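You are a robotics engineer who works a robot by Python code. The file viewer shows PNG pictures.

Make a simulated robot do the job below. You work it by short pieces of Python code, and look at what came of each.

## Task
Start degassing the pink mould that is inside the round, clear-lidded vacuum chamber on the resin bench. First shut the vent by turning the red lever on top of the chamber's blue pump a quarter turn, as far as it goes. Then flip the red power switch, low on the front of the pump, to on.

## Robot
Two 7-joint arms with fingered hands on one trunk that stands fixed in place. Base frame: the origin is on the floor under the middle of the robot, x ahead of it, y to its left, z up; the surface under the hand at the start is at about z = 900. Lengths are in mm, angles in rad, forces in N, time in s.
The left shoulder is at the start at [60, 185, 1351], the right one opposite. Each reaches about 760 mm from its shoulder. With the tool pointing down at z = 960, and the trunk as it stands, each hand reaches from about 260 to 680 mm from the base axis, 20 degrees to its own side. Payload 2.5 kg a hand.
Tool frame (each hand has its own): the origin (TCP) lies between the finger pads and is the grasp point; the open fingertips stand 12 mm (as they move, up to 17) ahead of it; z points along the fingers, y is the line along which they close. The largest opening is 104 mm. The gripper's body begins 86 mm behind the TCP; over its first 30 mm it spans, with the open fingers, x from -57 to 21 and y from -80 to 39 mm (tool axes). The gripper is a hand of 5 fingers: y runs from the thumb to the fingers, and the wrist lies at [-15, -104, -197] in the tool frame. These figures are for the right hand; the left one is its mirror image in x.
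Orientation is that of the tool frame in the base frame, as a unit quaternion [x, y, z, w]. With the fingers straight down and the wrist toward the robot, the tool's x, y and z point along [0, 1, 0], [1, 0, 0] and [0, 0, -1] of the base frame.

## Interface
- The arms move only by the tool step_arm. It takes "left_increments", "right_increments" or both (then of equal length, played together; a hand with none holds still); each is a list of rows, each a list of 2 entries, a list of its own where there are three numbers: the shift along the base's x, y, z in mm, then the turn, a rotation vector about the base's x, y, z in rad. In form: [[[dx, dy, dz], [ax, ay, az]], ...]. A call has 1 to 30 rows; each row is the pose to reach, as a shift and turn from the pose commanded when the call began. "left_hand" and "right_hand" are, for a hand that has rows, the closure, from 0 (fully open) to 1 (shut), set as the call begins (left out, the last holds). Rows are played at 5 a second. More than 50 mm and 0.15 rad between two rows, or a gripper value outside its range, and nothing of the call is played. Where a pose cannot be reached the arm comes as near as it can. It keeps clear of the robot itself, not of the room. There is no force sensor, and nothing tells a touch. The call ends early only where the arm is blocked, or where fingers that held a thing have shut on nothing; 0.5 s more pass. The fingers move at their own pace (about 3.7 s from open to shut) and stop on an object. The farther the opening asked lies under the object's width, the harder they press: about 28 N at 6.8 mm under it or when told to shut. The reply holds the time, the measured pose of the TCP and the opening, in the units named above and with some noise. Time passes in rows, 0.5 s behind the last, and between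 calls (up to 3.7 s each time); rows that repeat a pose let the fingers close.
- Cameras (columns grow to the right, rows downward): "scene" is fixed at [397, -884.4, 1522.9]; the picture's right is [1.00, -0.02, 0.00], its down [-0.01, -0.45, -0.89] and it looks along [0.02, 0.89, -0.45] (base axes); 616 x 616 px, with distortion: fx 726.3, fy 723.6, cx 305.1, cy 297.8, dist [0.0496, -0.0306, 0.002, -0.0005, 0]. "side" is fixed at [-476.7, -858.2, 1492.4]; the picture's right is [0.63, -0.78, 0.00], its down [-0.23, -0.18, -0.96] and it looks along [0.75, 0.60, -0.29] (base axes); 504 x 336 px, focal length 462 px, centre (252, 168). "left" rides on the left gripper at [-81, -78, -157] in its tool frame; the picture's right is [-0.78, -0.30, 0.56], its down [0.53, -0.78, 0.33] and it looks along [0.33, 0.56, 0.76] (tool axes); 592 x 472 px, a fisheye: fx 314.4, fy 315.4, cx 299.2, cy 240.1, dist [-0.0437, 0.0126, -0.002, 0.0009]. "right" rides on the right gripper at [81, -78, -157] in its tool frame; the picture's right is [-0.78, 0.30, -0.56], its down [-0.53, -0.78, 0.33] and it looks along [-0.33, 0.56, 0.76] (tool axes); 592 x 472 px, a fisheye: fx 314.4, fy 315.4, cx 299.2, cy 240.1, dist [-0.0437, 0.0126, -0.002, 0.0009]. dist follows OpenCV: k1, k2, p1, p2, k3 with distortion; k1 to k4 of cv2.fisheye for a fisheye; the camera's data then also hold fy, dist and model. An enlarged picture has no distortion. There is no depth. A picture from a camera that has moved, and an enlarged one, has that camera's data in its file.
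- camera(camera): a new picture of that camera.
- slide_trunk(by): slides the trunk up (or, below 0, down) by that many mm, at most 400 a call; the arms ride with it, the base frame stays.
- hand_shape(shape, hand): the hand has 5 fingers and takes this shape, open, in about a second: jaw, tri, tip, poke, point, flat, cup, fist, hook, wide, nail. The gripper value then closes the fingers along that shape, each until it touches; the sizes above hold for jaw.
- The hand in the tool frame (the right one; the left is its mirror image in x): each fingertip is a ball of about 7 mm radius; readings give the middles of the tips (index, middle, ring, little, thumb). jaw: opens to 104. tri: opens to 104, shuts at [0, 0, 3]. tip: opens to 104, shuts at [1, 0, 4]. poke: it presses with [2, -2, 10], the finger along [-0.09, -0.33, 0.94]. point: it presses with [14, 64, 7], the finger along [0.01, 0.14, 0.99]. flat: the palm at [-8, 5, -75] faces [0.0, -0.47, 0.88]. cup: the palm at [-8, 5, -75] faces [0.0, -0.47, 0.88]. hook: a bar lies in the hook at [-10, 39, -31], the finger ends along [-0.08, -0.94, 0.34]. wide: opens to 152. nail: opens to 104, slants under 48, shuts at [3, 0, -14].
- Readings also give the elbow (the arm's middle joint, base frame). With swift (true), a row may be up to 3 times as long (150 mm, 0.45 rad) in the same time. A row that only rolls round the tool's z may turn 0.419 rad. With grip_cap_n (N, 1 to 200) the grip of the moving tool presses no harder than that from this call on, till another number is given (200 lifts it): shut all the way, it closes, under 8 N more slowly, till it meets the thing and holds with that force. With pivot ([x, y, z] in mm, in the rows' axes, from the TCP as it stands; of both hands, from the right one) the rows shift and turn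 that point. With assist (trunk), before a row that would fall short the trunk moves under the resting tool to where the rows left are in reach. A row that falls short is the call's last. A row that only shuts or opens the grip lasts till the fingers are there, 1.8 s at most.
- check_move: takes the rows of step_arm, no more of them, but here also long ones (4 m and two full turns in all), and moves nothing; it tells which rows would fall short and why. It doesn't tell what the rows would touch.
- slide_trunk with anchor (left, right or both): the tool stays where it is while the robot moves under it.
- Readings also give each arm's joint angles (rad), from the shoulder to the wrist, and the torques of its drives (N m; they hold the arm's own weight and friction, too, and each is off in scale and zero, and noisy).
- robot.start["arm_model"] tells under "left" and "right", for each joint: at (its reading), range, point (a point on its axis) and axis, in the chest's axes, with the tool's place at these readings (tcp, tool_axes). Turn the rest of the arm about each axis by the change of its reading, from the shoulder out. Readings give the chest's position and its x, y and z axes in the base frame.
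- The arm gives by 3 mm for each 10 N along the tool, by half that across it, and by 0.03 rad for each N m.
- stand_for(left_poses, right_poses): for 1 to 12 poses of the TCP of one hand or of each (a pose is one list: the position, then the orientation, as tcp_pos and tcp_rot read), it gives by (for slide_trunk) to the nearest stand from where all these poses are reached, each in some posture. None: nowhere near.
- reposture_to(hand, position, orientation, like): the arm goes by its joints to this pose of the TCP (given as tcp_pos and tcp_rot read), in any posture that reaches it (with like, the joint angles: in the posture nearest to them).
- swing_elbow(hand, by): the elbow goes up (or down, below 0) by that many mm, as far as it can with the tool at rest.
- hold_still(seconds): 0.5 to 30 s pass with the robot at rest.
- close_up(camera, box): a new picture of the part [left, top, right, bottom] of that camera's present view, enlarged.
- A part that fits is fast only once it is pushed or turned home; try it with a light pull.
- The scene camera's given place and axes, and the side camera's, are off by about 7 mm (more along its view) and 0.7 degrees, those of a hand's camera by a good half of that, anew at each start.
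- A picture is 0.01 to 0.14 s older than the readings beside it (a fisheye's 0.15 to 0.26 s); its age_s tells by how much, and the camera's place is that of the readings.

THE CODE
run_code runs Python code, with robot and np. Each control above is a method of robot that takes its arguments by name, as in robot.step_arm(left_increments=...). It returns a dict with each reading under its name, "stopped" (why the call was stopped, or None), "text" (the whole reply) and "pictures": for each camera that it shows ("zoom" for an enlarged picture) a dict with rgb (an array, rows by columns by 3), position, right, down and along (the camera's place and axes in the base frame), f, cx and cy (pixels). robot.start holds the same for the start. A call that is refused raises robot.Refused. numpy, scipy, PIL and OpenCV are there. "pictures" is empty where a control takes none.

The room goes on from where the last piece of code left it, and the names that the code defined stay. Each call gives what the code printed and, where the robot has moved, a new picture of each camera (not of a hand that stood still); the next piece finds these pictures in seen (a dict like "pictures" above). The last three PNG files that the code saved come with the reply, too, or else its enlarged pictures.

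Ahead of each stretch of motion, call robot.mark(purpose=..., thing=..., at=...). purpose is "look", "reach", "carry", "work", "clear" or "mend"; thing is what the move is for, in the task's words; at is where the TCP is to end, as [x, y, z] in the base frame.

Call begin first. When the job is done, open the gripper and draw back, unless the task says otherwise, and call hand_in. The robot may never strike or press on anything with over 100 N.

Request:
begin()

```text
The code runs in /workdir/runs/start0.
t: 0.0
left_tcp_pos: [516.8, -17.2, 1318.3]
left_tcp_rot: [0.707, 0.707, 0.0, 0.0]
left_grip_width: 103.3
left_shape: jaw
left_fingertips: [[-5.8, 58.3, 3.4], [11.5, 59.3, 3.7], [27.6, 60.0, -0.8], [43.4, 57.5, -19.1], [-0.5, -58.7, 2.1]]
left_joint angles: [1.491, 0.017, -0.782, 1.4, 0.625, -1.984, 0.855]
left_joint torques: [11.22, 1.33, 3.89, 1.46, -0.52, 0.45, 0.14]
left_elbow: [330.0, 177.3, 1343.1]
right_tcp_pos: [334.4, -407.1, 1248.8]
right_tcp_rot: [0.707, 0.707, 0.0, -0.001]
right_grip_width: 103.5
right_shape: jaw
right_fingertips: [[5.6, 59.0, 3.6], [-11.4, 59.1, 3.2], [-28.4, 59.1, -0.6], [-42.7, 56.9, -19.1], [0.4, -59.2, 2.0]]
right_joint angles: [-0.117, 1.127, 0.913, 2.059, 1.333, -1.801, 0.127]
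right_joint torques: [4.31, 6.1, 3.51, 1.01, -0.08, 0.61, -0.07]
right_elbow: [58.1, -437.7, 1249.5]
trunk travel left (down, up): [-746.0, 194.0]
chest position: [0.6, 0.4, 1351.0]
chest axes: [[1.0, 0.0, 0.0], [0.0, 1.0, 0.0], [0.0, 0.0, 1.0]]
at 0 s; pictures: scene, right, left, side
```

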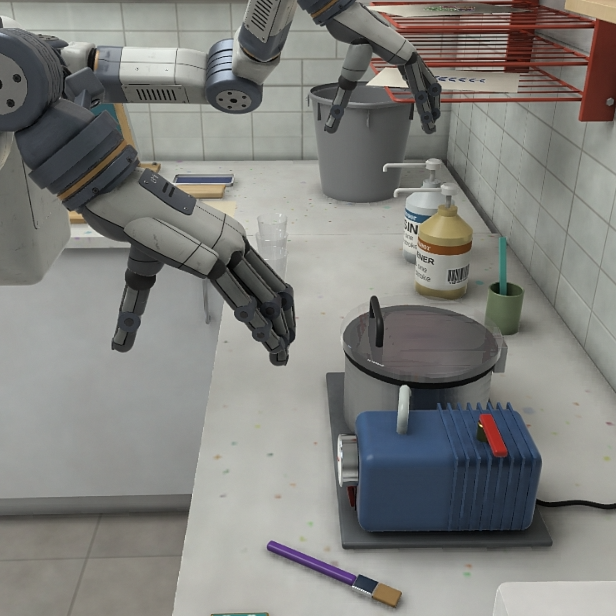

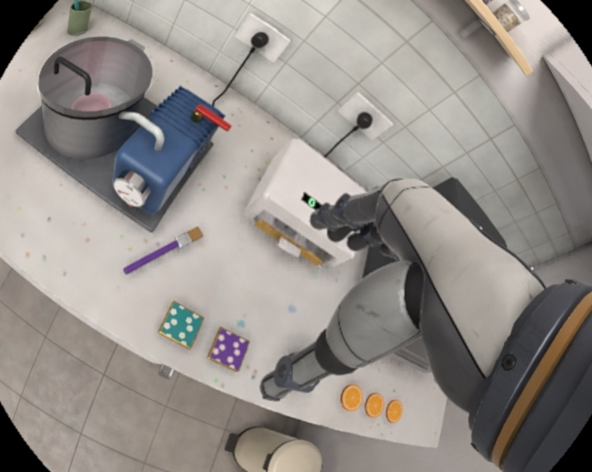

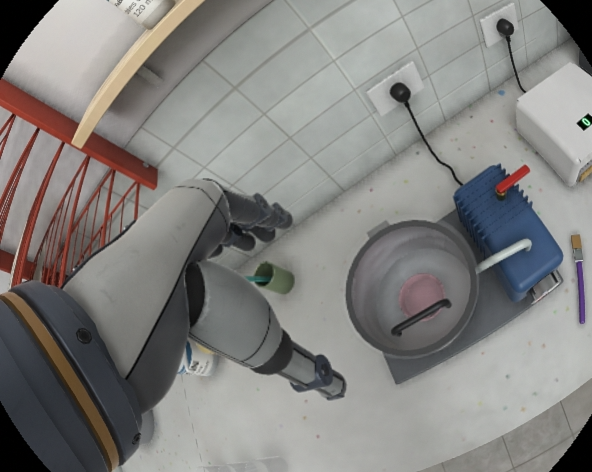

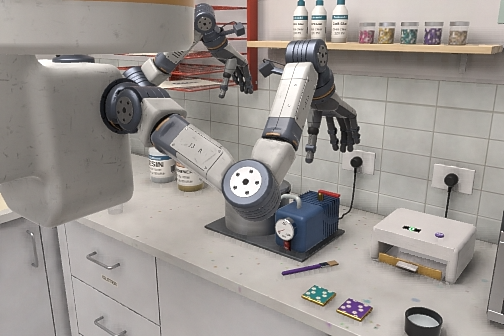

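```python
import json
from PIL import Image
print(robot.start.keys())
print(robot.start["arm_model"])
for k,v in robot.start["pictures"].items():
    print(k,{a:b for a,b in v.items() if a!='rgb'})
z1=robot.close_up(camera="scene",box=[440,385,550,495])
z2=robot.close_up(camera="side",box=[265,180,350,265])
z3=robot.close_up(camera="right",box=[100,80,245,225])
for z in (z1,z2,z3):
    print(z['text']); print({a:b for a,b in z['pictures']['zoom'].items() if a!='rgb'}, z['pictures']['zoom']['rgb'].shape)
```

```text
dict_keys(['stopped', 'text', 't', 'left_tcp_pos', 'left_tcp_rot', 'left_grip_width', 'left_shape', 'left_fingertips', 'left_joint angles', 'left_joint torques', 'left_elbow', 'right_tcp_pos', 'right_tcp_rot', 'right_grip_width', 'right_shape', 'right_fingertips', 'right_joint angles', 'right_joint torques', 'right_elbow', 'trunk travel left (down, up)', 'chest position', 'chest axes', 'pictures', 'arm_model'])
{'left': {'at': [1.49051, 0.01815, -0.78208, 1.39958, 0.62465, -1.98444, 0.85573], 'range': [[-1.15192, 2.96706], [-0.40143, 2.56563], [-2.56563, 2.56563], [0.03491, 2.51327], [-2.86234, 2.86234], [-2.00713, 2.00713], [-3.00197, 3.00197]], 'point': [[60.0, 126.2, 0.0], [60.0, 185.0, 0.0], [140.7, 186.5, -6.5], [330.5, 175.8, -7.5], [369.7, 121.0, 45.3], [411.8, -1.2, 165.9], [444.9, -1.1, 121.9]], 'axis': [[0.0, -1.0, 0.0], [0.0801, 0.0, 0.9968], [-0.9966, -0.0181, 0.0801], [-0.0436, -0.7094, -0.7035], [-0.2384, 0.6912, -0.6822], [-0.6027, -0.6561, -0.4541], [-0.6014, -0.0005, 0.7989]], 'slides': [False, False, False, False, False, False, False], 'tcp': [516.2, -16.1, -31.4], 'tool_axes': [[-0.0008, 1.0, 0.0], [1.0, 0.0008, -0.0005], [-0.0005, 0.0, -1.0]]}, 'right': {'at': [-0.11624, 1.12801, 0.91263, 2.05914, 1.33308, -1.80205, 0.12828], 'range': [[-1.15192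, 2.96706], [-0.40143, 2.56563], [-2.56563, 2.56563], [0.03491, 2.51327], [-2.86234, 2.86234], [-2.00713, 2.00713], [-3.00197, 3.00197]], 'point': [[60.0, -126.2, 0.0], [60.0, -185.0, 0.0], [56.0, -258.2, -34.5], [60.4, -435.7, -102.1], [118.6, -444.5, -40.1], [230.6, -422.5, 95.0], [263.7, -422.5, 51.1]], 'axis': [[0.0, -1.0, 0.0], [-0.9932, 0.0, 0.116], [-0.0497, -0.9035, -0.4256], [-0.7217, -0.2621, 0.6407], [0.6331, 0.1245, 0.764], [0.1022, -0.9918, 0.077], [0.6018, 0.0, -0.7986]], 'slides': [False, False, False, False, False, False, False], 'tcp': [335.0, -407.5, -102.3], 'tool_axes': [[-0.0001, 1.0, -0.0001], [1.0, 0.0001, 0.0], [0.0, -0.0001, -1.0]]}}
scene {'position': array([ 397. , -884.4, 1522.9]), 'right': array([ 0.9998, -0.022 ,  0.    ]), 'down': array([-0.01  , -0.4533, -0.8913]), 'along': array([ 0.0196,  0.8911, -0.4534]), 'f': 726.3, 'cx': 305.1, 'cy': 297.8, 'fy': 723.6, 'dist': array([ 0.0496, -0.0306,  0.002 , -0.0005,  0.    ]), 'model': 'radial', 'age_s': 0.113}
right {'position': array([ 257.6, -326.1, 1406.6]), 'right': array([ 0.2958, -0.7768,  0.556 ]), 'down': array([-0.7776, -0.5339, -0.3321]), 'along': array([ 0.5548, -0.3342, -0.7619]), 'f': 314.4, 'cx': 299.2, 'cy': 240.1, 'fy': 315.4, 'dist': array([-0.0437,  0.0126, -0.002 ,  0.0009]), 'model': 'fisheye', 'age_s': 0.232}
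left {'position': array([ 437.8,  -97.4, 1476.7]), 'right': array([-0.2956, -0.7756, -0.5576]), 'down': array([-0.7778,  0.5343, -0.3309]), 'along': array([ 0.5547,  0.3359, -0.7612]), 'f': 314.4, 'cx': 299.2, 'cy': 240.1, 'fy': 315.4, 'dist': array([-0.0437,  0.0126, -0.002 ,  0.0009]), 'model': 'fisheye', 'age_s': 0.223}
side {'position': array([-476.7, -858.2, 1492.4]), 'right': array([ 0.6263, -0.7796,  0.    ]), 'down': array([-0.2264, -0.1818, -0.9569]), 'along': array([ 0.746 ,  0.5993, -0.2904]), 'f': 461.6, 'cx': 252.0, 'cy': 168.0, 'age_s': 0.105}
5.61 times; it has an f, cx and cy of its own
{'position': array([ 397. , -884.4, 1522.9]), 'right': array([ 0.9998, -0.022 ,  0.    ]), 'down': array([-0.01  , -0.4533, -0.8913]), 'along': array([ 0.0196,  0.8911, -0.4534]), 'f': 4073.2, 'cx': -751.2, 'cy': -487.0, 'age_s': 0.113} (616, 616, 3)
3.95 times; it has an f, cx and cy of its own
{'position': array([-476.7, -858.2, 1492.4]), 'right': array([ 0.6263, -0.7796,  0.    ]), 'down': array([-0.2264, -0.1818, -0.9569]), 'along': array([ 0.746 ,  0.5993, -0.2904]), 'f': 1824.6, 'cx': 32.6, 'cy': -47.4, 'age_s': 0.105} (336, 504, 3)
2.76 times; it has an f, cx and cy of its own
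{'position': array([ 257.6, -326.1, 1406.6]), 'right': array([ 0.2958, -0.7768,  0.556 ]), 'down': array([-0.7776, -0.5339, -0.3321]), 'along': array([ 0.5548, -0.3342, -0.7619]), 'f': 867.2, 'cx': 743.3, 'cy': 614.5, 'age_s': 0.232} (592, 592, 3)
at 0 s; pictures: 002_zoom.png, 003_zoom.png, 004_zoom.png
```

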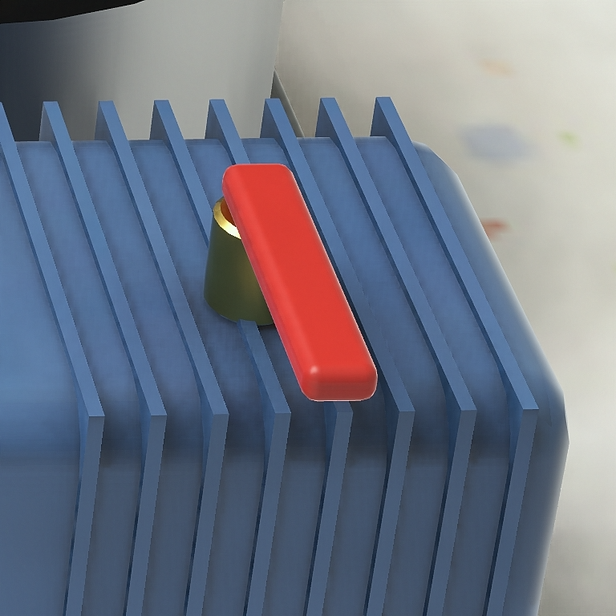

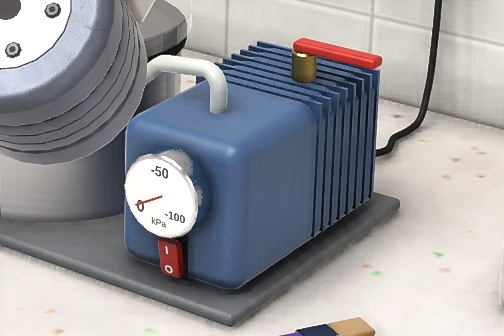

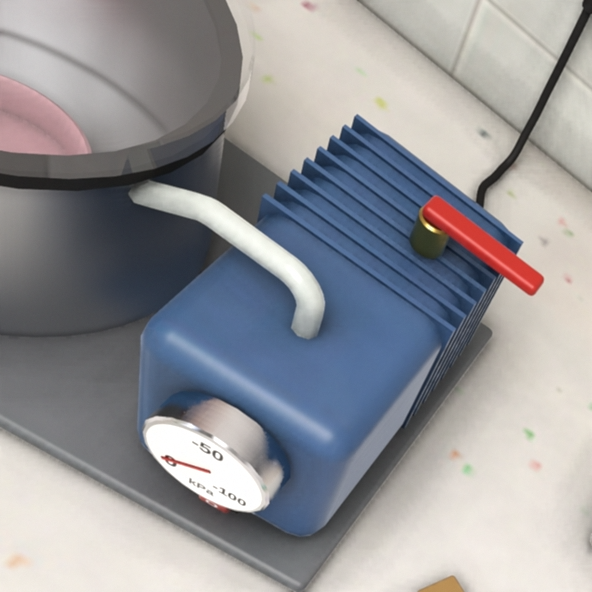

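```python
z4=robot.close_up(camera="left",box=[465,145,545,225])
z5=robot.close_up(camera="side",box=[268,215,308,255])
z6=robot.close_up(camera="scene",box=[310,420,420,530])
for z in (z4,z5,z6):
    print(z['text']); print({a:b for a,b in z['pictures']['zoom'].items() if a!='rgb'}, z['pictures']['zoom']['rgb'].shape)
```

```text
3.82 times; it has an f, cx and cy of its own
{'position': array([ 437.8,  -97.4, 1476.7]), 'right': array([-0.2956, -0.7756, -0.5576]), 'down': array([-0.7778,  0.5343, -0.3309]), 'along': array([ 0.5547,  0.3359, -0.7612]), 'f': 1200.2, 'cx': -709.6, 'cy': 578.9, 'age_s': 0.223} (592, 592, 3)
8.40 times; it has an f, cx and cy of its own
{'position': array([-476.7, -858.2, 1492.4]), 'right': array([ 0.6263, -0.7796,  0.    ]), 'down': array([-0.2264, -0.1818, -0.9569]), 'along': array([ 0.746 ,  0.5993, -0.2904]), 'f': 3877.2, 'cx': -50.4, 'cy': -394.8, 'age_s': 0.105} (336, 504, 3)
5.62 times; it has an f, cx and cy of its own
{'position': array([ 397. , -884.4, 1522.9]), 'right': array([ 0.9998, -0.022 ,  0.    ]), 'down': array([-0.01  , -0.4533, -0.8913]), 'along': array([ 0.0196,  0.8911, -0.4534]), 'f': 4079.4, 'cx': -27.5, 'cy': -685.4, 'age_s': 0.113} (616, 616, 3)
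at 0 s; pictures: 005_zoom.png, 006_zoom.png, 007_zoom.png
```

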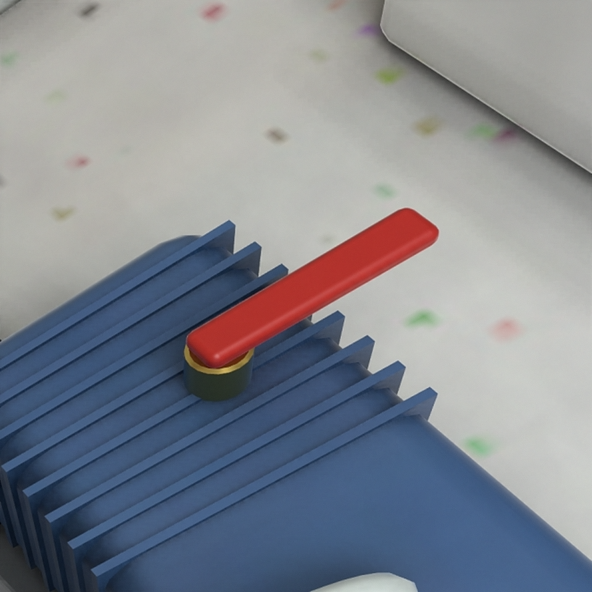

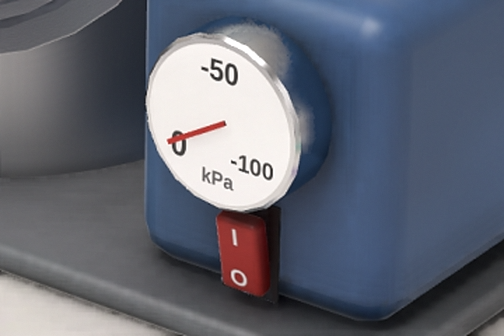

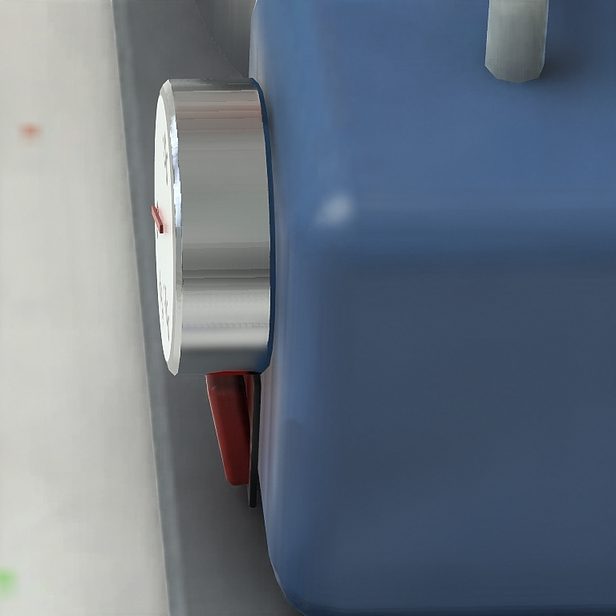

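```python
import cv2
from scipy.spatial.transform import Rotation as R
def ray(c,u,v):
    if c.get('model')=='fisheye':
        K=np.array([[c['f'],0,c['cx']],[0,c['fy'],c['cy']],[0,0,1]])
        x,y=cv2.fisheye.undistortPoints(np.array([[[u,v]]],float),K,np.array(c['dist']))[0,0]
    elif c.get('model')=='radial':
        K=np.array([[c['f'],0,c['cx']],[0,c['fy'],c['cy']],[0,0,1]])
        x,y=cv2.undistortPoints(np.array([[[u,v]]],float),K,np.array(c['dist']))[0,0]
    else:
        x=(u-c['cx'])/c['f']; y=(v-c['cy'])/c['f']
    d=np.array(c['along'])+x*np.array(c['right'])+y*np.array(c['down'])
    return np.array(c['position'],float), d/np.linalg.norm(d)
def proj(c,P):
    d=np.array(P,float)-c['position']
    p=np.array([d@c['right'],d@c['down'],d@c['along']])
    if c.get('model')=='fisheye':
        K=np.array([[c['f'],0,c['cx']],[0,c['fy'],c['cy']],[0,0,1]])
        return cv2.fisheye.projectPoints(p.reshape(1,1,3),np.zeros(3),np.zeros(3),K,np.array(c['dist']))[0][0,0]
    if c.get('model')=='radial':
        K=np.array([[c['f'],0,c['cx']],[0,c['fy'],c['cy']],[0,0,1]])
        return cv2.projectPoints(p.reshape(1,1,3),np.zeros(3),np.zeros(3),K,np.array(c['dist']))[0][0,0]
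    return np.array([c['cx']+c['f']*p[0]/p[2],c['cy']+c['f']*p[1]/p[2]])
def tri(obs):
    A=np.zeros((3,3));b=np.zeros(3);rs=[]
    for c,u,v in obs:
        o,d=ray(c,u,v);M=np.eye(3)-np.outer(d,d);A+=M;b+=M@o;rs.append((o,M))
    P=np.linalg.solve(A,b)
    return P.round(1),[round(float(np.linalg.norm(M@(P-o))),1) for o,M in rs]
def onz(c,u,v,z):
    o,d=ray(c,u,v);return o+d*(z-o[2])/d[2]
Z=[None]+[z['pictures']['zoom'] for z in (z1,z2,z3,z4,z5,z6)]
print('lever end',tri([(Z[1],340,372),(Z[2],378,57),(Z[3],538,284),(Z[4],421,219)]))
print('lever hub end',tri([(Z[1],256,167),(Z[2],298,41),(Z[3],429,203),(Z[4],200,345)]))
print('fin front right',tri([(Z[1],96,416),(Z[2],318,101),(Z[3],454,331),(Z[4],434,390)]))
print('fin back right',tri([(Z[1],529,408),(Z[2],377,70),(Z[3],521,241),(Z[4],232,222)]))
print('fin back left',tri([(Z[1],382,98),(Z[2],260,42),(Z[3],359,116)]))
print('gauge centre',tri([(Z[6],162,230),(Z[5],225,123),(Z[3],209,470)]))
print('switch top right',tri([(Z[6],207,376),(Z[5],251,222)]))
print('switch bottom right',tri([(Z[6],228,484),(Z[5],255,297)]))
print('hose base',tri([(Z[6],516,70),(Z[2],219,111),(Z[3],305,330)]))
```

```text
lever end (array([ 614.7, -297.3, 1050.8]), [7.2, 4.2, 5.6, 5.6])
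lever hub end (array([ 615.2, -233.3, 1049. ]), [7.0, 5.0, 5.4, 6.3])
fin front right (array([ 576.5, -275.7, 1023.8]), [6.8, 6.7, 6.6, 5.5])
fin back right (array([ 659.8, -274.9, 1023.8]), [7.2, 5.3, 6.2, 5.4])
fin back left (array([ 654. , -177.7, 1025.7]), [3.9, 4.9, 6.9])
gauge centre (array([ 452.9, -229.4,  983.1]), [3.9, 5.5, 7.3])
switch top right (array([ 460. , -230.1,  944.5]), [1.9, 1.9])
switch bottom right (array([ 465.2, -229.3,  915.2]), [2.6, 2.6])
hose base (array([ 522.1, -227.8, 1022.1]), [3.9, 5.5, 6.7])
at 0 s; pictures: none, as the robot has not moved
```

```python
from scipy.optimize import least_squares
def up(c,name,s=2,box=None):
    im=Image.fromarray(c['rgb'])
    if box: im=im.crop(box)
    im.resize((im.width*s,im.height*s),Image.LANCZOS).save(name)
def redmask(c):
    a=c['rgb'].astype(int);return (a[...,0]>110)&(a[...,0]>1.8*a[...,1])&(a[...,0]>1.8*a[...,2])
for i in (1,3,4):
    m=redmask(Z[i]).astype(np.uint8)
    n,l,st,ce=cv2.connectedComponentsWithStats(m)
    k=1+np.argmax(st[1:,4]); vs,us=np.nonzero(l==k)
    P=np.array([onz(Z[i],u,v,1047)[:2] for u,v in zip(us[::3],vs[::3])],np.float32)
    print(i,cv2.minAreaRect(P))
def ang(c,a,b,z):
    A=onz(c,*a,z);B=onz(c,*b,z);d=B-A;return A.round(1),B.round(1),np.degrees(np.arctan2(d[1],d[0])).round(2)
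print(ang(Z[1],(382,98),(529,408),1024))
print(ang(Z[1],(50,102),(157,415),1024))
print(ang(Z[1],(96,416),(529,408),1024))
print(ang(Z[1],(256,167),(340,372),1050))
print(ang(Z[4],(94,573),(434,390),1024))
print(ang(Z[4],(200,345),(421,219),1050))
print(ang(Z[3],(263,195),(454,331),1024))
print(ang(Z[3],(429,203),(538,284),1050))
z7=robot.close_up(camera="left",box=[440,150,592,320])
z8=robot.close_up(camera="scene",box=[310,290,570,560])
z9=robot.close_up(camera="right",box=[180,90,240,150])
Z+= [z['pictures']['zoom'] for z in (z7,z8,z9)]
```

```text
1 ((606.8164672851562, -270.5133056640625), (16.411909103393555, 71.19271850585938), 0.3608969748020172)
3 ((621.4667358398438, -269.0654296875), (18.102378845214844, 66.35002899169922), 1.2170871496200562)
4 ((620.921875, -265.5383605957031), (15.114701271057129, 66.80445098876953), 0.2951471209526062)
(array([ 651.3, -180.9, 1024. ]), array([ 651.8, -281.5, 1024. ]), np.float64(-89.67))
(array([ 581.1, -180.8, 1024. ]), array([ 581.2, -282. , 1024. ]), np.float64(-89.9))
(array([ 569.7, -282. , 1024. ]), array([ 651.8, -281.5, 1024. ]), np.float64(0.36))
(array([ 607.3, -240. , 1050. ]), array([ 607.4, -302.2, 1050. ]), np.float64(-89.88))
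(array([ 581.9, -171.7, 1024. ]), array([ 582.1, -275.2, 1024. ]), np.float64(-89.87))
(array([ 621.6, -233.1, 1050. ]), array([ 620.9, -296.8, 1050. ]), np.float64(-90.66))
(array([ 580.4, -177. , 1024. ]), array([ 581.6, -280.7, 1024. ]), np.float64(-89.35))
(array([ 619. , -237.3, 1050. ]), array([ 620.8, -301.4, 1050. ]), np.float64(-88.37))
at 0 s; pictures: 008_zoom.png, 009_zoom.png, 010_zoom.png
```

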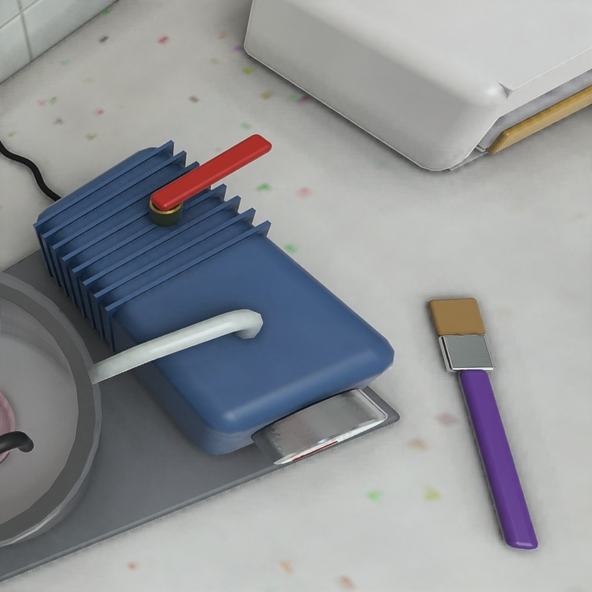

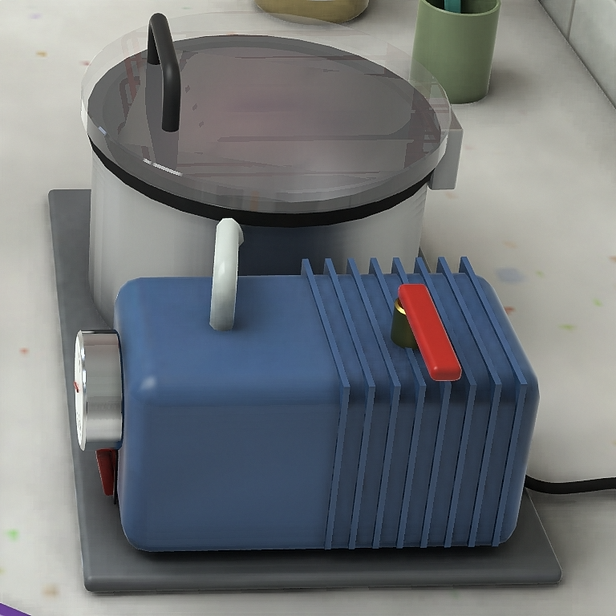

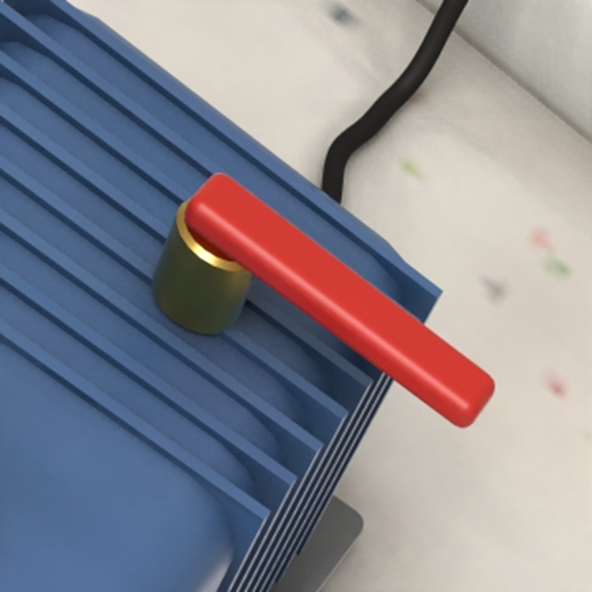

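```python
S=robot.start
def tips(r,h='right'):
    return np.array(r[h+'_tcp_pos'])+R.from_quat(r[h+'_tcp_rot']).apply(np.array(r[h+'_fingertips']))
def overlay(c,pts,name,rad=7,s=1):
    im=cv2.resize(np.ascontiguousarray(c['rgb']),None,fx=s,fy=s,interpolation=cv2.INTER_CUBIC)
    for P in pts:
        uv=proj(c,P); d=(np.array(P)-c['position'])@c['along']
        if d<=0: continue
        q=tuple(int(round((x+.5)*s-.5)) for x in uv)
        cv2.circle(im,q,max(1,int(rad*c['f']/d*s)),(0,255,0),1);cv2.circle(im,q,1,(255,255,0),-1)
    Image.fromarray(im).save(name)
za=robot.close_up(camera="scene",box=[95,230,305,400])['pictures']['zoom']
zb=robot.close_up(camera="side",box=[290,100,380,170])['pictures']['zoom']
zc=robot.close_up(camera="right",box=[220,180,440,420])['pictures']['zoom']
overlay(za,tips(S),'a.png',s=2);overlay(zb,tips(S),'b.png',s=2);overlay(zc,tips(S),'c.png',s=2)
```

```text
at 0 s; pictures: a.png, b.png, c.png
```

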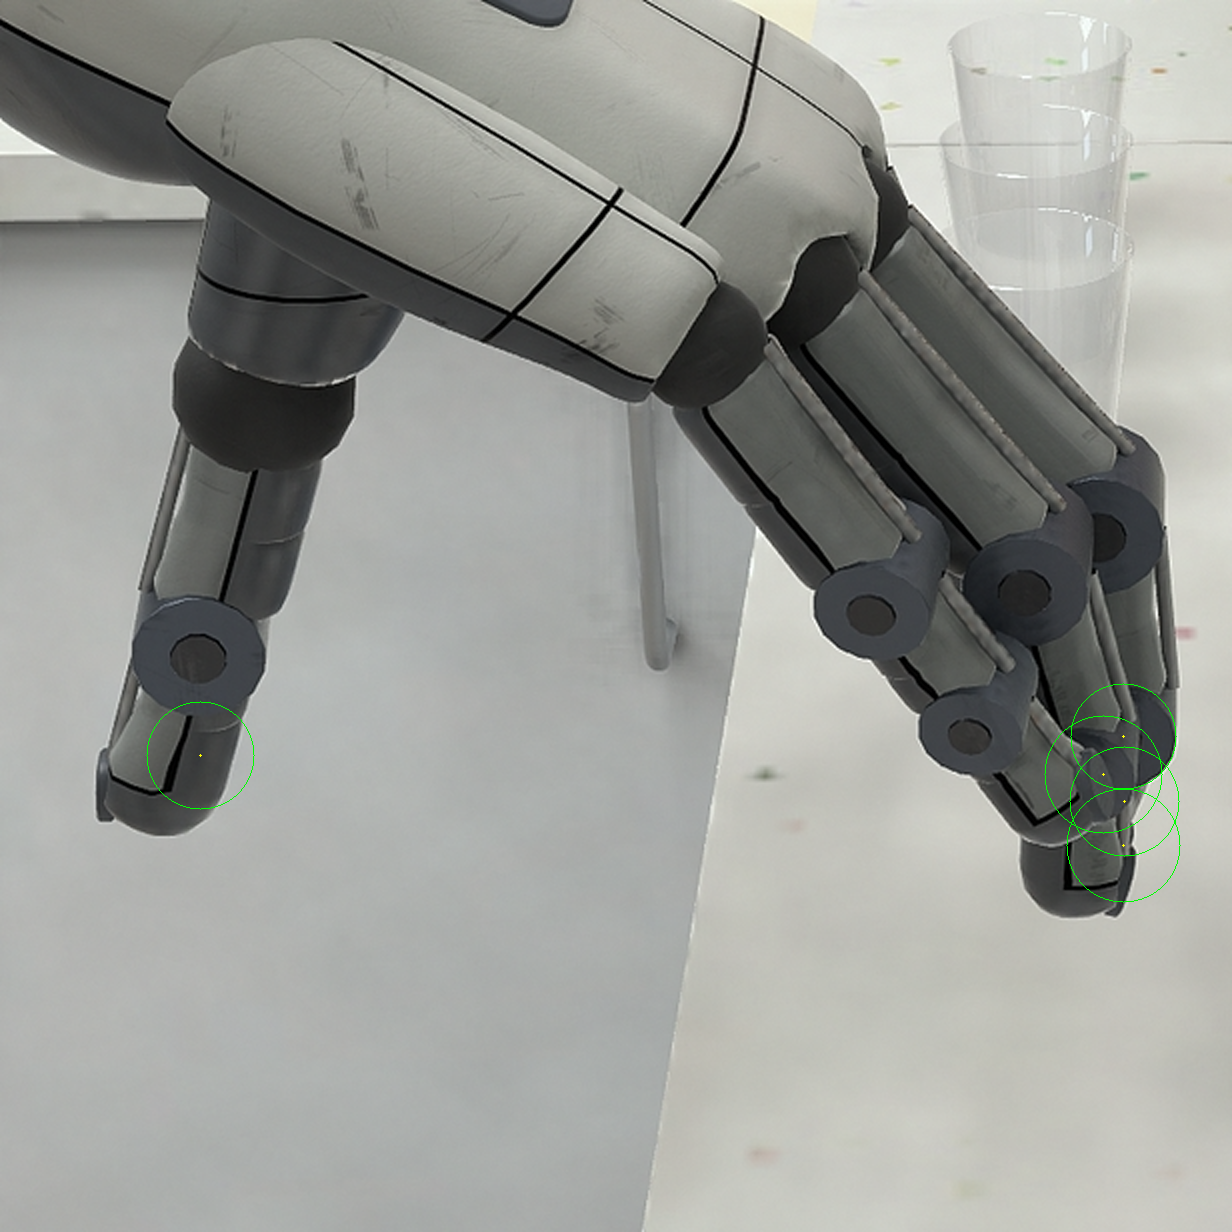

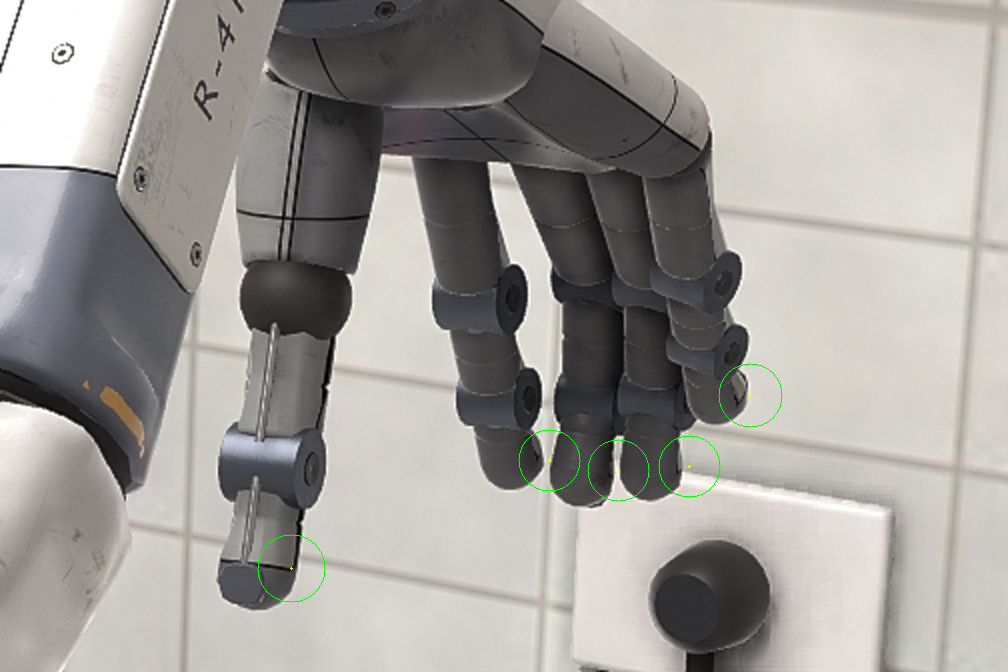

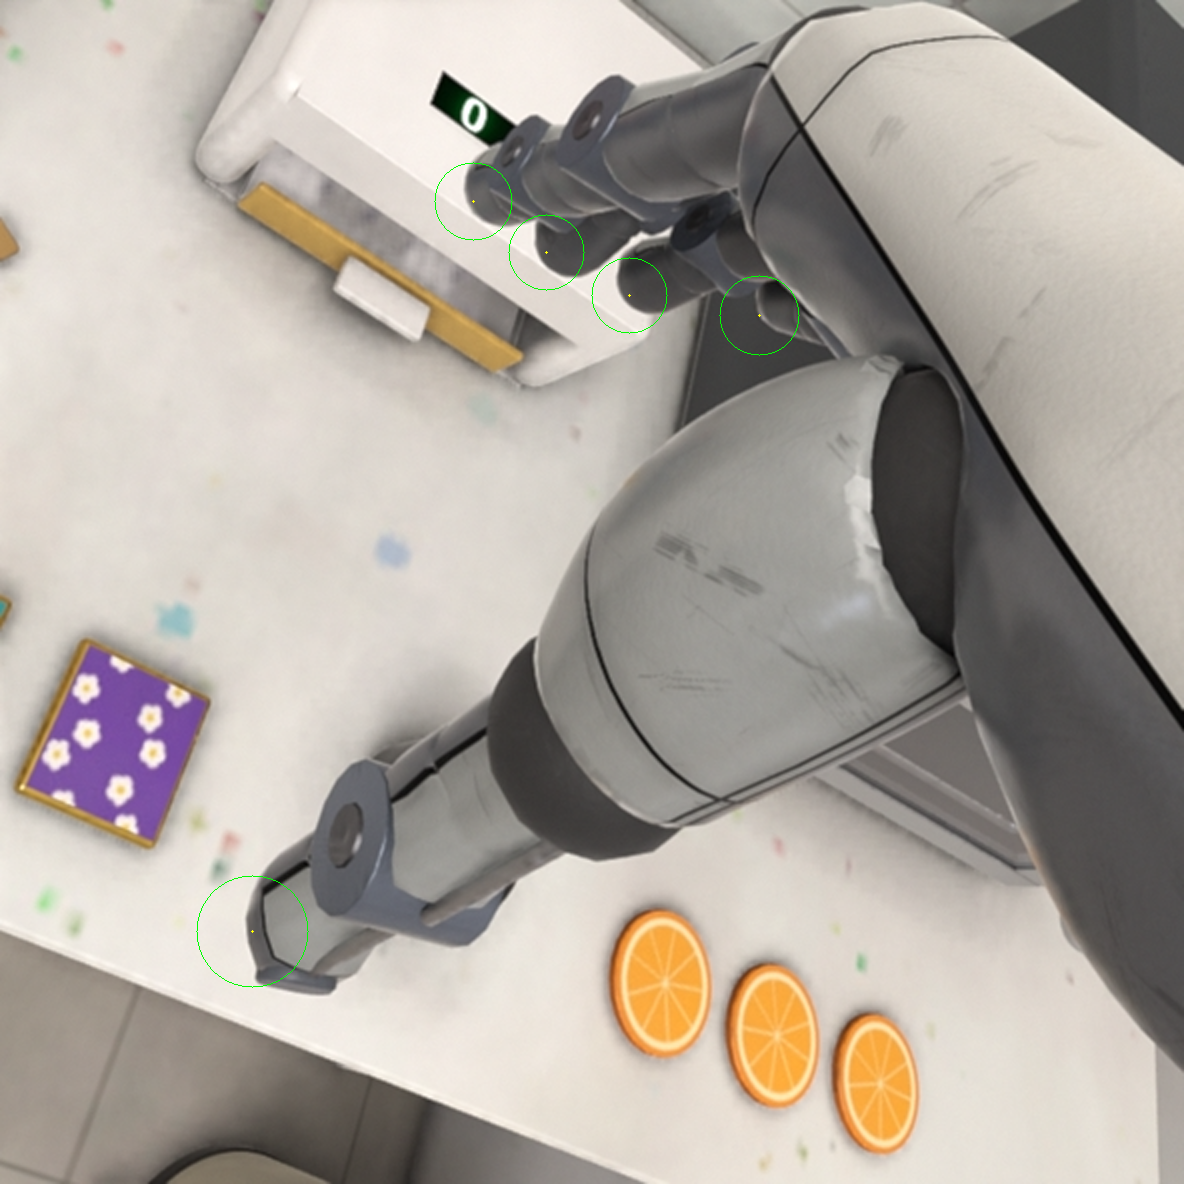

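```python
zd=robot.close_up(camera="scene",box=[315,40,455,150])['pictures']['zoom']
ze=robot.close_up(camera="side",box=[195,50,280,106])['pictures']['zoom']
zf=robot.close_up(camera="left",box=[160,180,380,420])['pictures']['zoom']
overlay(zd,tips(S,'left'),'a.png',s=2);overlay(ze,tips(S,'left'),'b.png',s=2);overlay(zf,tips(S,'left'),'c.png',s=2)
```

```text
at 0 s; pictures: a.png, b.png, c.png
```

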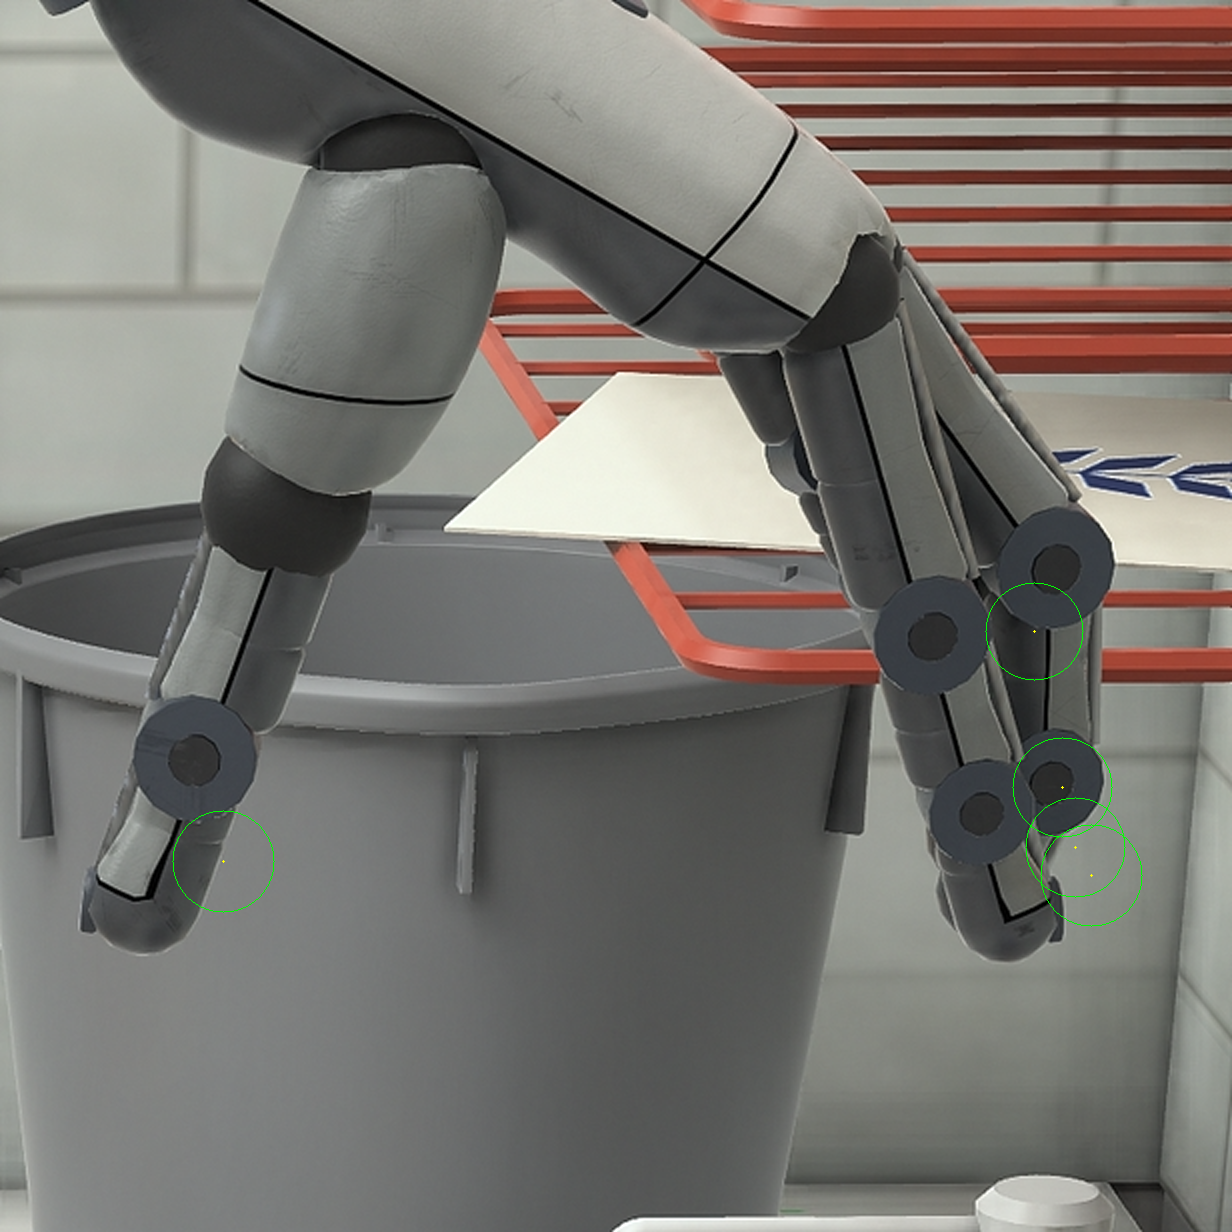

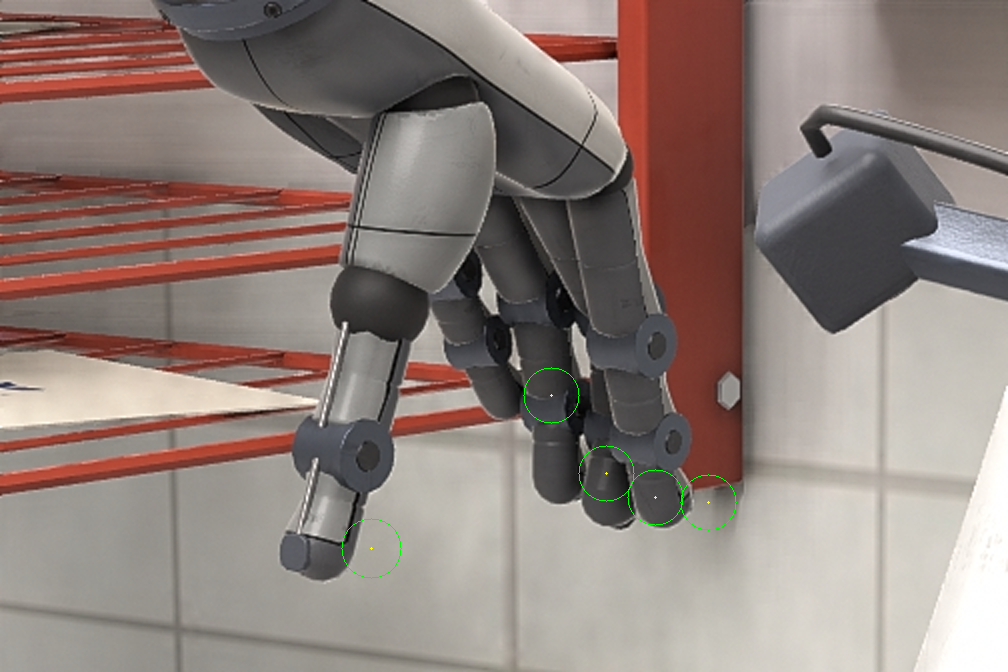

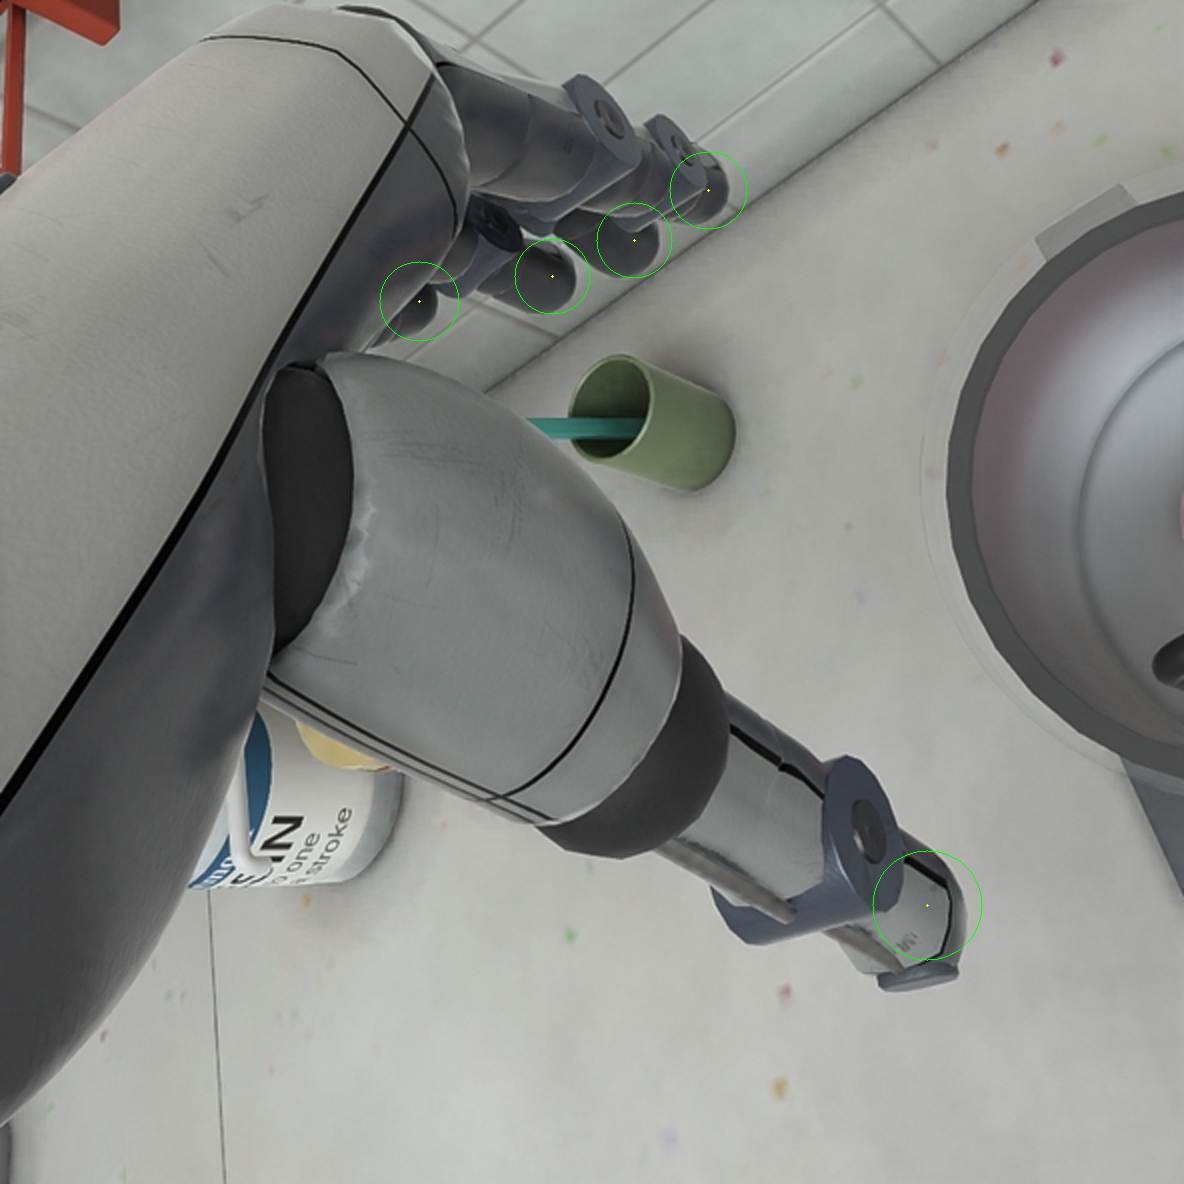

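```python
NOM=np.array([[6,59,3],[-11,59,4],[-28,60,0],[-43,57,-19],[0,-59.3,2]],float)
TR=np.array(S['right_tcp_pos'])+R.from_quat(S['right_tcp_rot']).apply(NOM)
TL=np.array(S['left_tcp_pos'])+R.from_quat(S['left_tcp_rot']).apply(NOM*[-1,1,1])
CAMS=['scene','side','right','left']
def corr(c,p):
    B=np.array([c['right'],c['down'],c['along']],float).T
    B2=B@R.from_rotvec(p[3:]).as_matrix()
    d=dict(c);d['position']=np.array(c['position'])+B@p[:3];d['right'],d['down'],d['along']=B2.T
    return d
known=[('scene',za,TR[4],164/2,781/2),('scene',za,TR[2],1077/2,862/2),('scene',za,TR[3],1052/2,790/2),
('scene',zd,TL[4],144/2,903/2),('scene',zd,TL[0],1004/2,912/2),
('side',zb,TR[4],257/2,574/2),('side',zb,TR[0],511/2,460/2),('side',zb,TR[1],581/2,474/2),('side',zb,TR[2],650/2,471/2),('side',zb,TR[3],716/2,394/2),
('side',ze,TL[4],323/2,551/2),('side',ze,TL[0],661/2,499/2),('side',ze,TL[1],609/2,499/2),('side',ze,TL[2],558/2,477/2),
('right',zc,TR[0],501/2,189/2),('right',zc,TR[1],571/2,241/2),('right',zc,TR[2],652/2,278/2),('right',zc,TR[4],302/2,921/2),
('left',zf,TL[0],693/2,188/2),('left',zf,TL[1],624/2,241/2),('left',zf,TL[2],541/2,277/2),('left',zf,TL[4],911/2,915/2)]
feat={
'lev_end':[('scene',Z[1],340,372),('side',Z[2],378,57),('right',Z[3],538,284),('left',Z[4],421,219)],
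'lev_hub':[('scene',Z[1],256,167),('side',Z[2],298,41),('right',Z[3],429,203),('left',Z[4],200,345)],
'finFR':[('scene',Z[1],96,416),('side',Z[2],318,101),('right',Z[3],454,331),('left',Z[4],434,390)],
'finBR':[('scene',Z[1],529,408),('side',Z[2],377,70),('right',Z[3],521,241),('left',Z[4],232,222)],
'finBL':[('scene',Z[1],382,98),('side',Z[2],260,42),('right',Z[3],359,116),('left',Z[7],35,224)],
'finFL':[('scene',Z[8],305,259),('right',Z[3],263,195),('left',Z[4],94,573)],
'gauge':[('scene',Z[6],162,230),('side',Z[5],225,123),('right',Z[3],209,470)],
'swTR':[('scene',Z[6],207,376),('side',Z[5],251,222)],
'swBR':[('scene',Z[6],228,484),('side',Z[5],255,297)],
'trayFR':[('scene',Z[8],86,581),('side',Z[2],231,319),('right',Z[3],302,585),('left',Z[7],398,417)],
'trayBR':[('scene',Z[8],561,574),('side',Z[2],399,198),('right',Z[3],492,329)],
'brush':[('scene',S['pictures']['scene'],269,545),('side',S['pictures']['side'],283,273),('right',S['pictures']['right'],125,270.5),('left',Z[7],522,545)],
}
def bundle():
    names=list(feat)
    x0=np.concatenate([np.zeros(24)]+[tri([(c,u,v) for _,c,u,v in feat[n]])[0] for n in names])
    def res(x):
        r=[];cp={k:x[6*i:6*i+6] for i,k in enumerate(CAMS)}
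        for k in CAMS:
            s=1 if k in('scene','side') else .6
            r+=list(cp[k]/(s*np.array([5,5,8,.009,.009,.009])))
        def e(k,c,P,u,v,sig):
            cc=corr(c,cp[k]);d=(P-cc['position'])@cc['along']
            return list((proj(cc,P)-[u,v])*d/c['f']/sig)
        for k,c,P,u,v in known: r+=e(k,c,P,u,v,1.0)
        for i,n in enumerate(names):
            for k,c,u,v in feat[n]: r+=e(k,c,x[24+3*i:27+3*i],u,v,1.2)
        return np.array(r)
    s=least_squares(res,x0,loss='soft_l1',x_scale='jac')
    cp={k:s.x[6*i:6*i+6] for i,k in enumerate(CAMS)}
    F={n:s.x[24+3*i:27+3*i] for i,n in enumerate(names)}
    print('rms',np.sqrt(np.mean(s.fun**2)),'max',abs(s.fun).max())
    for k in cp: print(k,cp[k][:3].round(1),np.degrees(cp[k][3:]).round(2))
    for n in F: print(n,F[n].round(1))
    return cp,F
CP,F=bundle()
sc=corr(S['pictures']['scene'],CP['scene'])
print('bench edge',onz(sc,175,610,900),onz(sc,222,300,900))
print('hose top',tri([(corr(Z[8],CP['scene']),226,262),(corr(Z[7],CP['left']),248,322),(corr(Z[3],CP['right']),305,285)]))
print('lid handle',tri([(corr(Z[8],CP['scene']),171,127),(corr(Z[7],CP['left']),26,447)]))
print('uv lamp corner',tri([(sc,497,584),(corr(S['pictures']['right'],CP['right']),295,139)]))
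AM=S['arm_model']['right']
q0=np.array(AM['at']);PT=np.array(AM['point']);AX=np.array(AM['axis']);AX/=np.linalg.norm(AX,axis=1)[:,None];RG=np.array(AM['range'])
def fk(q,cz=1351.):
    Rm=np.eye(3);t=np.zeros(3);pts=[];axs=[]
    for i in range(7):
        pts.append(Rm@PT[i]+t+[0,0,cz]);axs.append(Rm@AX[i])
        Ri=R.from_rotvec(AX[i]*(q[i]-q0[i])).as_matrix()
        t=t+Rm@(PT[i]-Ri@PT[i]);Rm=Rm@Ri
    return Rm@np.array(AM['tcp'])+t+[0,0,cz],R.from_matrix(Rm@np.array(AM['tool_axes']).T),np.array(pts),np.array(axs)
def ik(p,rot,qi,cz=1351.):
    def f(q):
        P,Q,_,_=fk(q,cz);return np.concatenate([P-p,300*(Q*rot.inv()).as_rotvec(),1.0*(q-qi)])
    s=least_squares(f,np.clip(qi,RG[:,0]+.03,RG[:,1]-.03),bounds=(RG[:,0]+.02,RG[:,1]-.02))
    return s.x,np.linalg.norm(s.fun[:6])
```

```text
rms 0.4545873637367397 max 1.7709929487319676
scene [ 1.7 -1.3 -8.7] [0.14 0.53 0.09]
side [ 1.4 -4.6  0.9] [-0.18  0.36  0.37]
right [-5.   0.9 -0.7] [-0.15  0.01  0.55]
left [ 1.7 -0.3  0.6] [-0.04  0.12  0.06]
lev_end [ 619.9 -299.2 1048.1]
lev_hub [ 620.4 -235.  1046.9]
finFR [ 581.2 -277.4 1021.6]
finBR [ 665.5 -277.  1020.9]
finBL [ 666.2 -175.4 1020.7]
finFL [ 581.7 -173.8 1020.6]
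gauge [ 459.6 -228.   980.3]
swTR [ 469.8 -231.5  943.6]
swBR [ 475.2 -230.5  913.9]
trayFR [ 462.  -283.7  906.9]
trayBR [ 699.6 -283.7  906.8]
brush [ 378.7 -279.3  905.3]
bench edge [ 283.077345  -359.4348698  900.       ] [280.46789932 344.66850981 900.        ]
hose top (array([ 528.7, -221.1, 1051.2]), [3.2, 1.8, 1.9])
lid handle (array([ 520.3,  -80.7, 1047.1]), [1.5, 1.5])
uv lamp corner (array([ 611.1, -418.9, 1055.4]), [52.3, 52.3])
at 0 s; pictures: none, as the robot has not moved
```

```python
robot.mark(purpose="reach",thing="red lever on top of the pump",at=[580,-303,1058])
r=robot.hand_shape(shape="point",hand="right")
print(r['text'])
zg=robot.close_up(camera="scene",box=[70,160,320,400])['pictures']['zoom']
zh=robot.close_up(camera="side",box=[250,40,400,170])['pictures']['zoom']
overlay(corr(zg,CP['scene']),tips(r),'a.png',s=2);overlay(corr(zh,CP['side']),tips(r),'b.png',s=2)
```

```text
t: 1.6
left_tcp_pos: [516.8, -17.1, 1318.4]
left_tcp_rot: [0.707, 0.707, 0.0, 0.0]
left_grip_width: 103.3
left_shape: jaw
left_fingertips: [[-5.8, 58.3, 3.4], [11.5, 59.3, 3.7], [27.6, 60.0, -0.8], [43.4, 57.5, -19.1], [-0.5, -58.7, 2.1]]
left_joint angles: [1.491, 0.017, -0.782, 1.4, 0.625, -1.984, 0.855]
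left_joint torques: [11.01, 0.79, 3.63, 1.65, -0.53, 0.44, 0.19]
left_elbow: [330.0, 177.3, 1343.1]
right_tcp_pos: [334.3, -407.1, 1248.9]
right_tcp_rot: [0.707, 0.707, 0.0, -0.001]
right_grip_width: 0.0
right_shape: point
right_fingertips: [[14.5, 60.8, 1.4], [-9.0, -8.1, -51.9], [-25.9, -9.5, -59.4], [-37.6, -10.7, -62.1], [18.6, 32.5, -26.5]]
right_joint angles: [-0.117, 1.127, 0.913, 2.059, 1.333, -1.803, 0.129]
right_joint torques: [4.55, 6.15, 3.33, 1.09, -0.08, 0.57, -0.06]
right_elbow: [58.1, -437.7, 1249.5]
trunk travel left (down, up): [-746.0, 194.0]
chest position: [0.6, 0.4, 1351.0]
chest axes: [[1.0, 0.0, 0.0], [0.0, 1.0, 0.0], [0.0, 0.0, 1.0]]
at 2 s; pictures: scene, right, side, a.png, b.png
```

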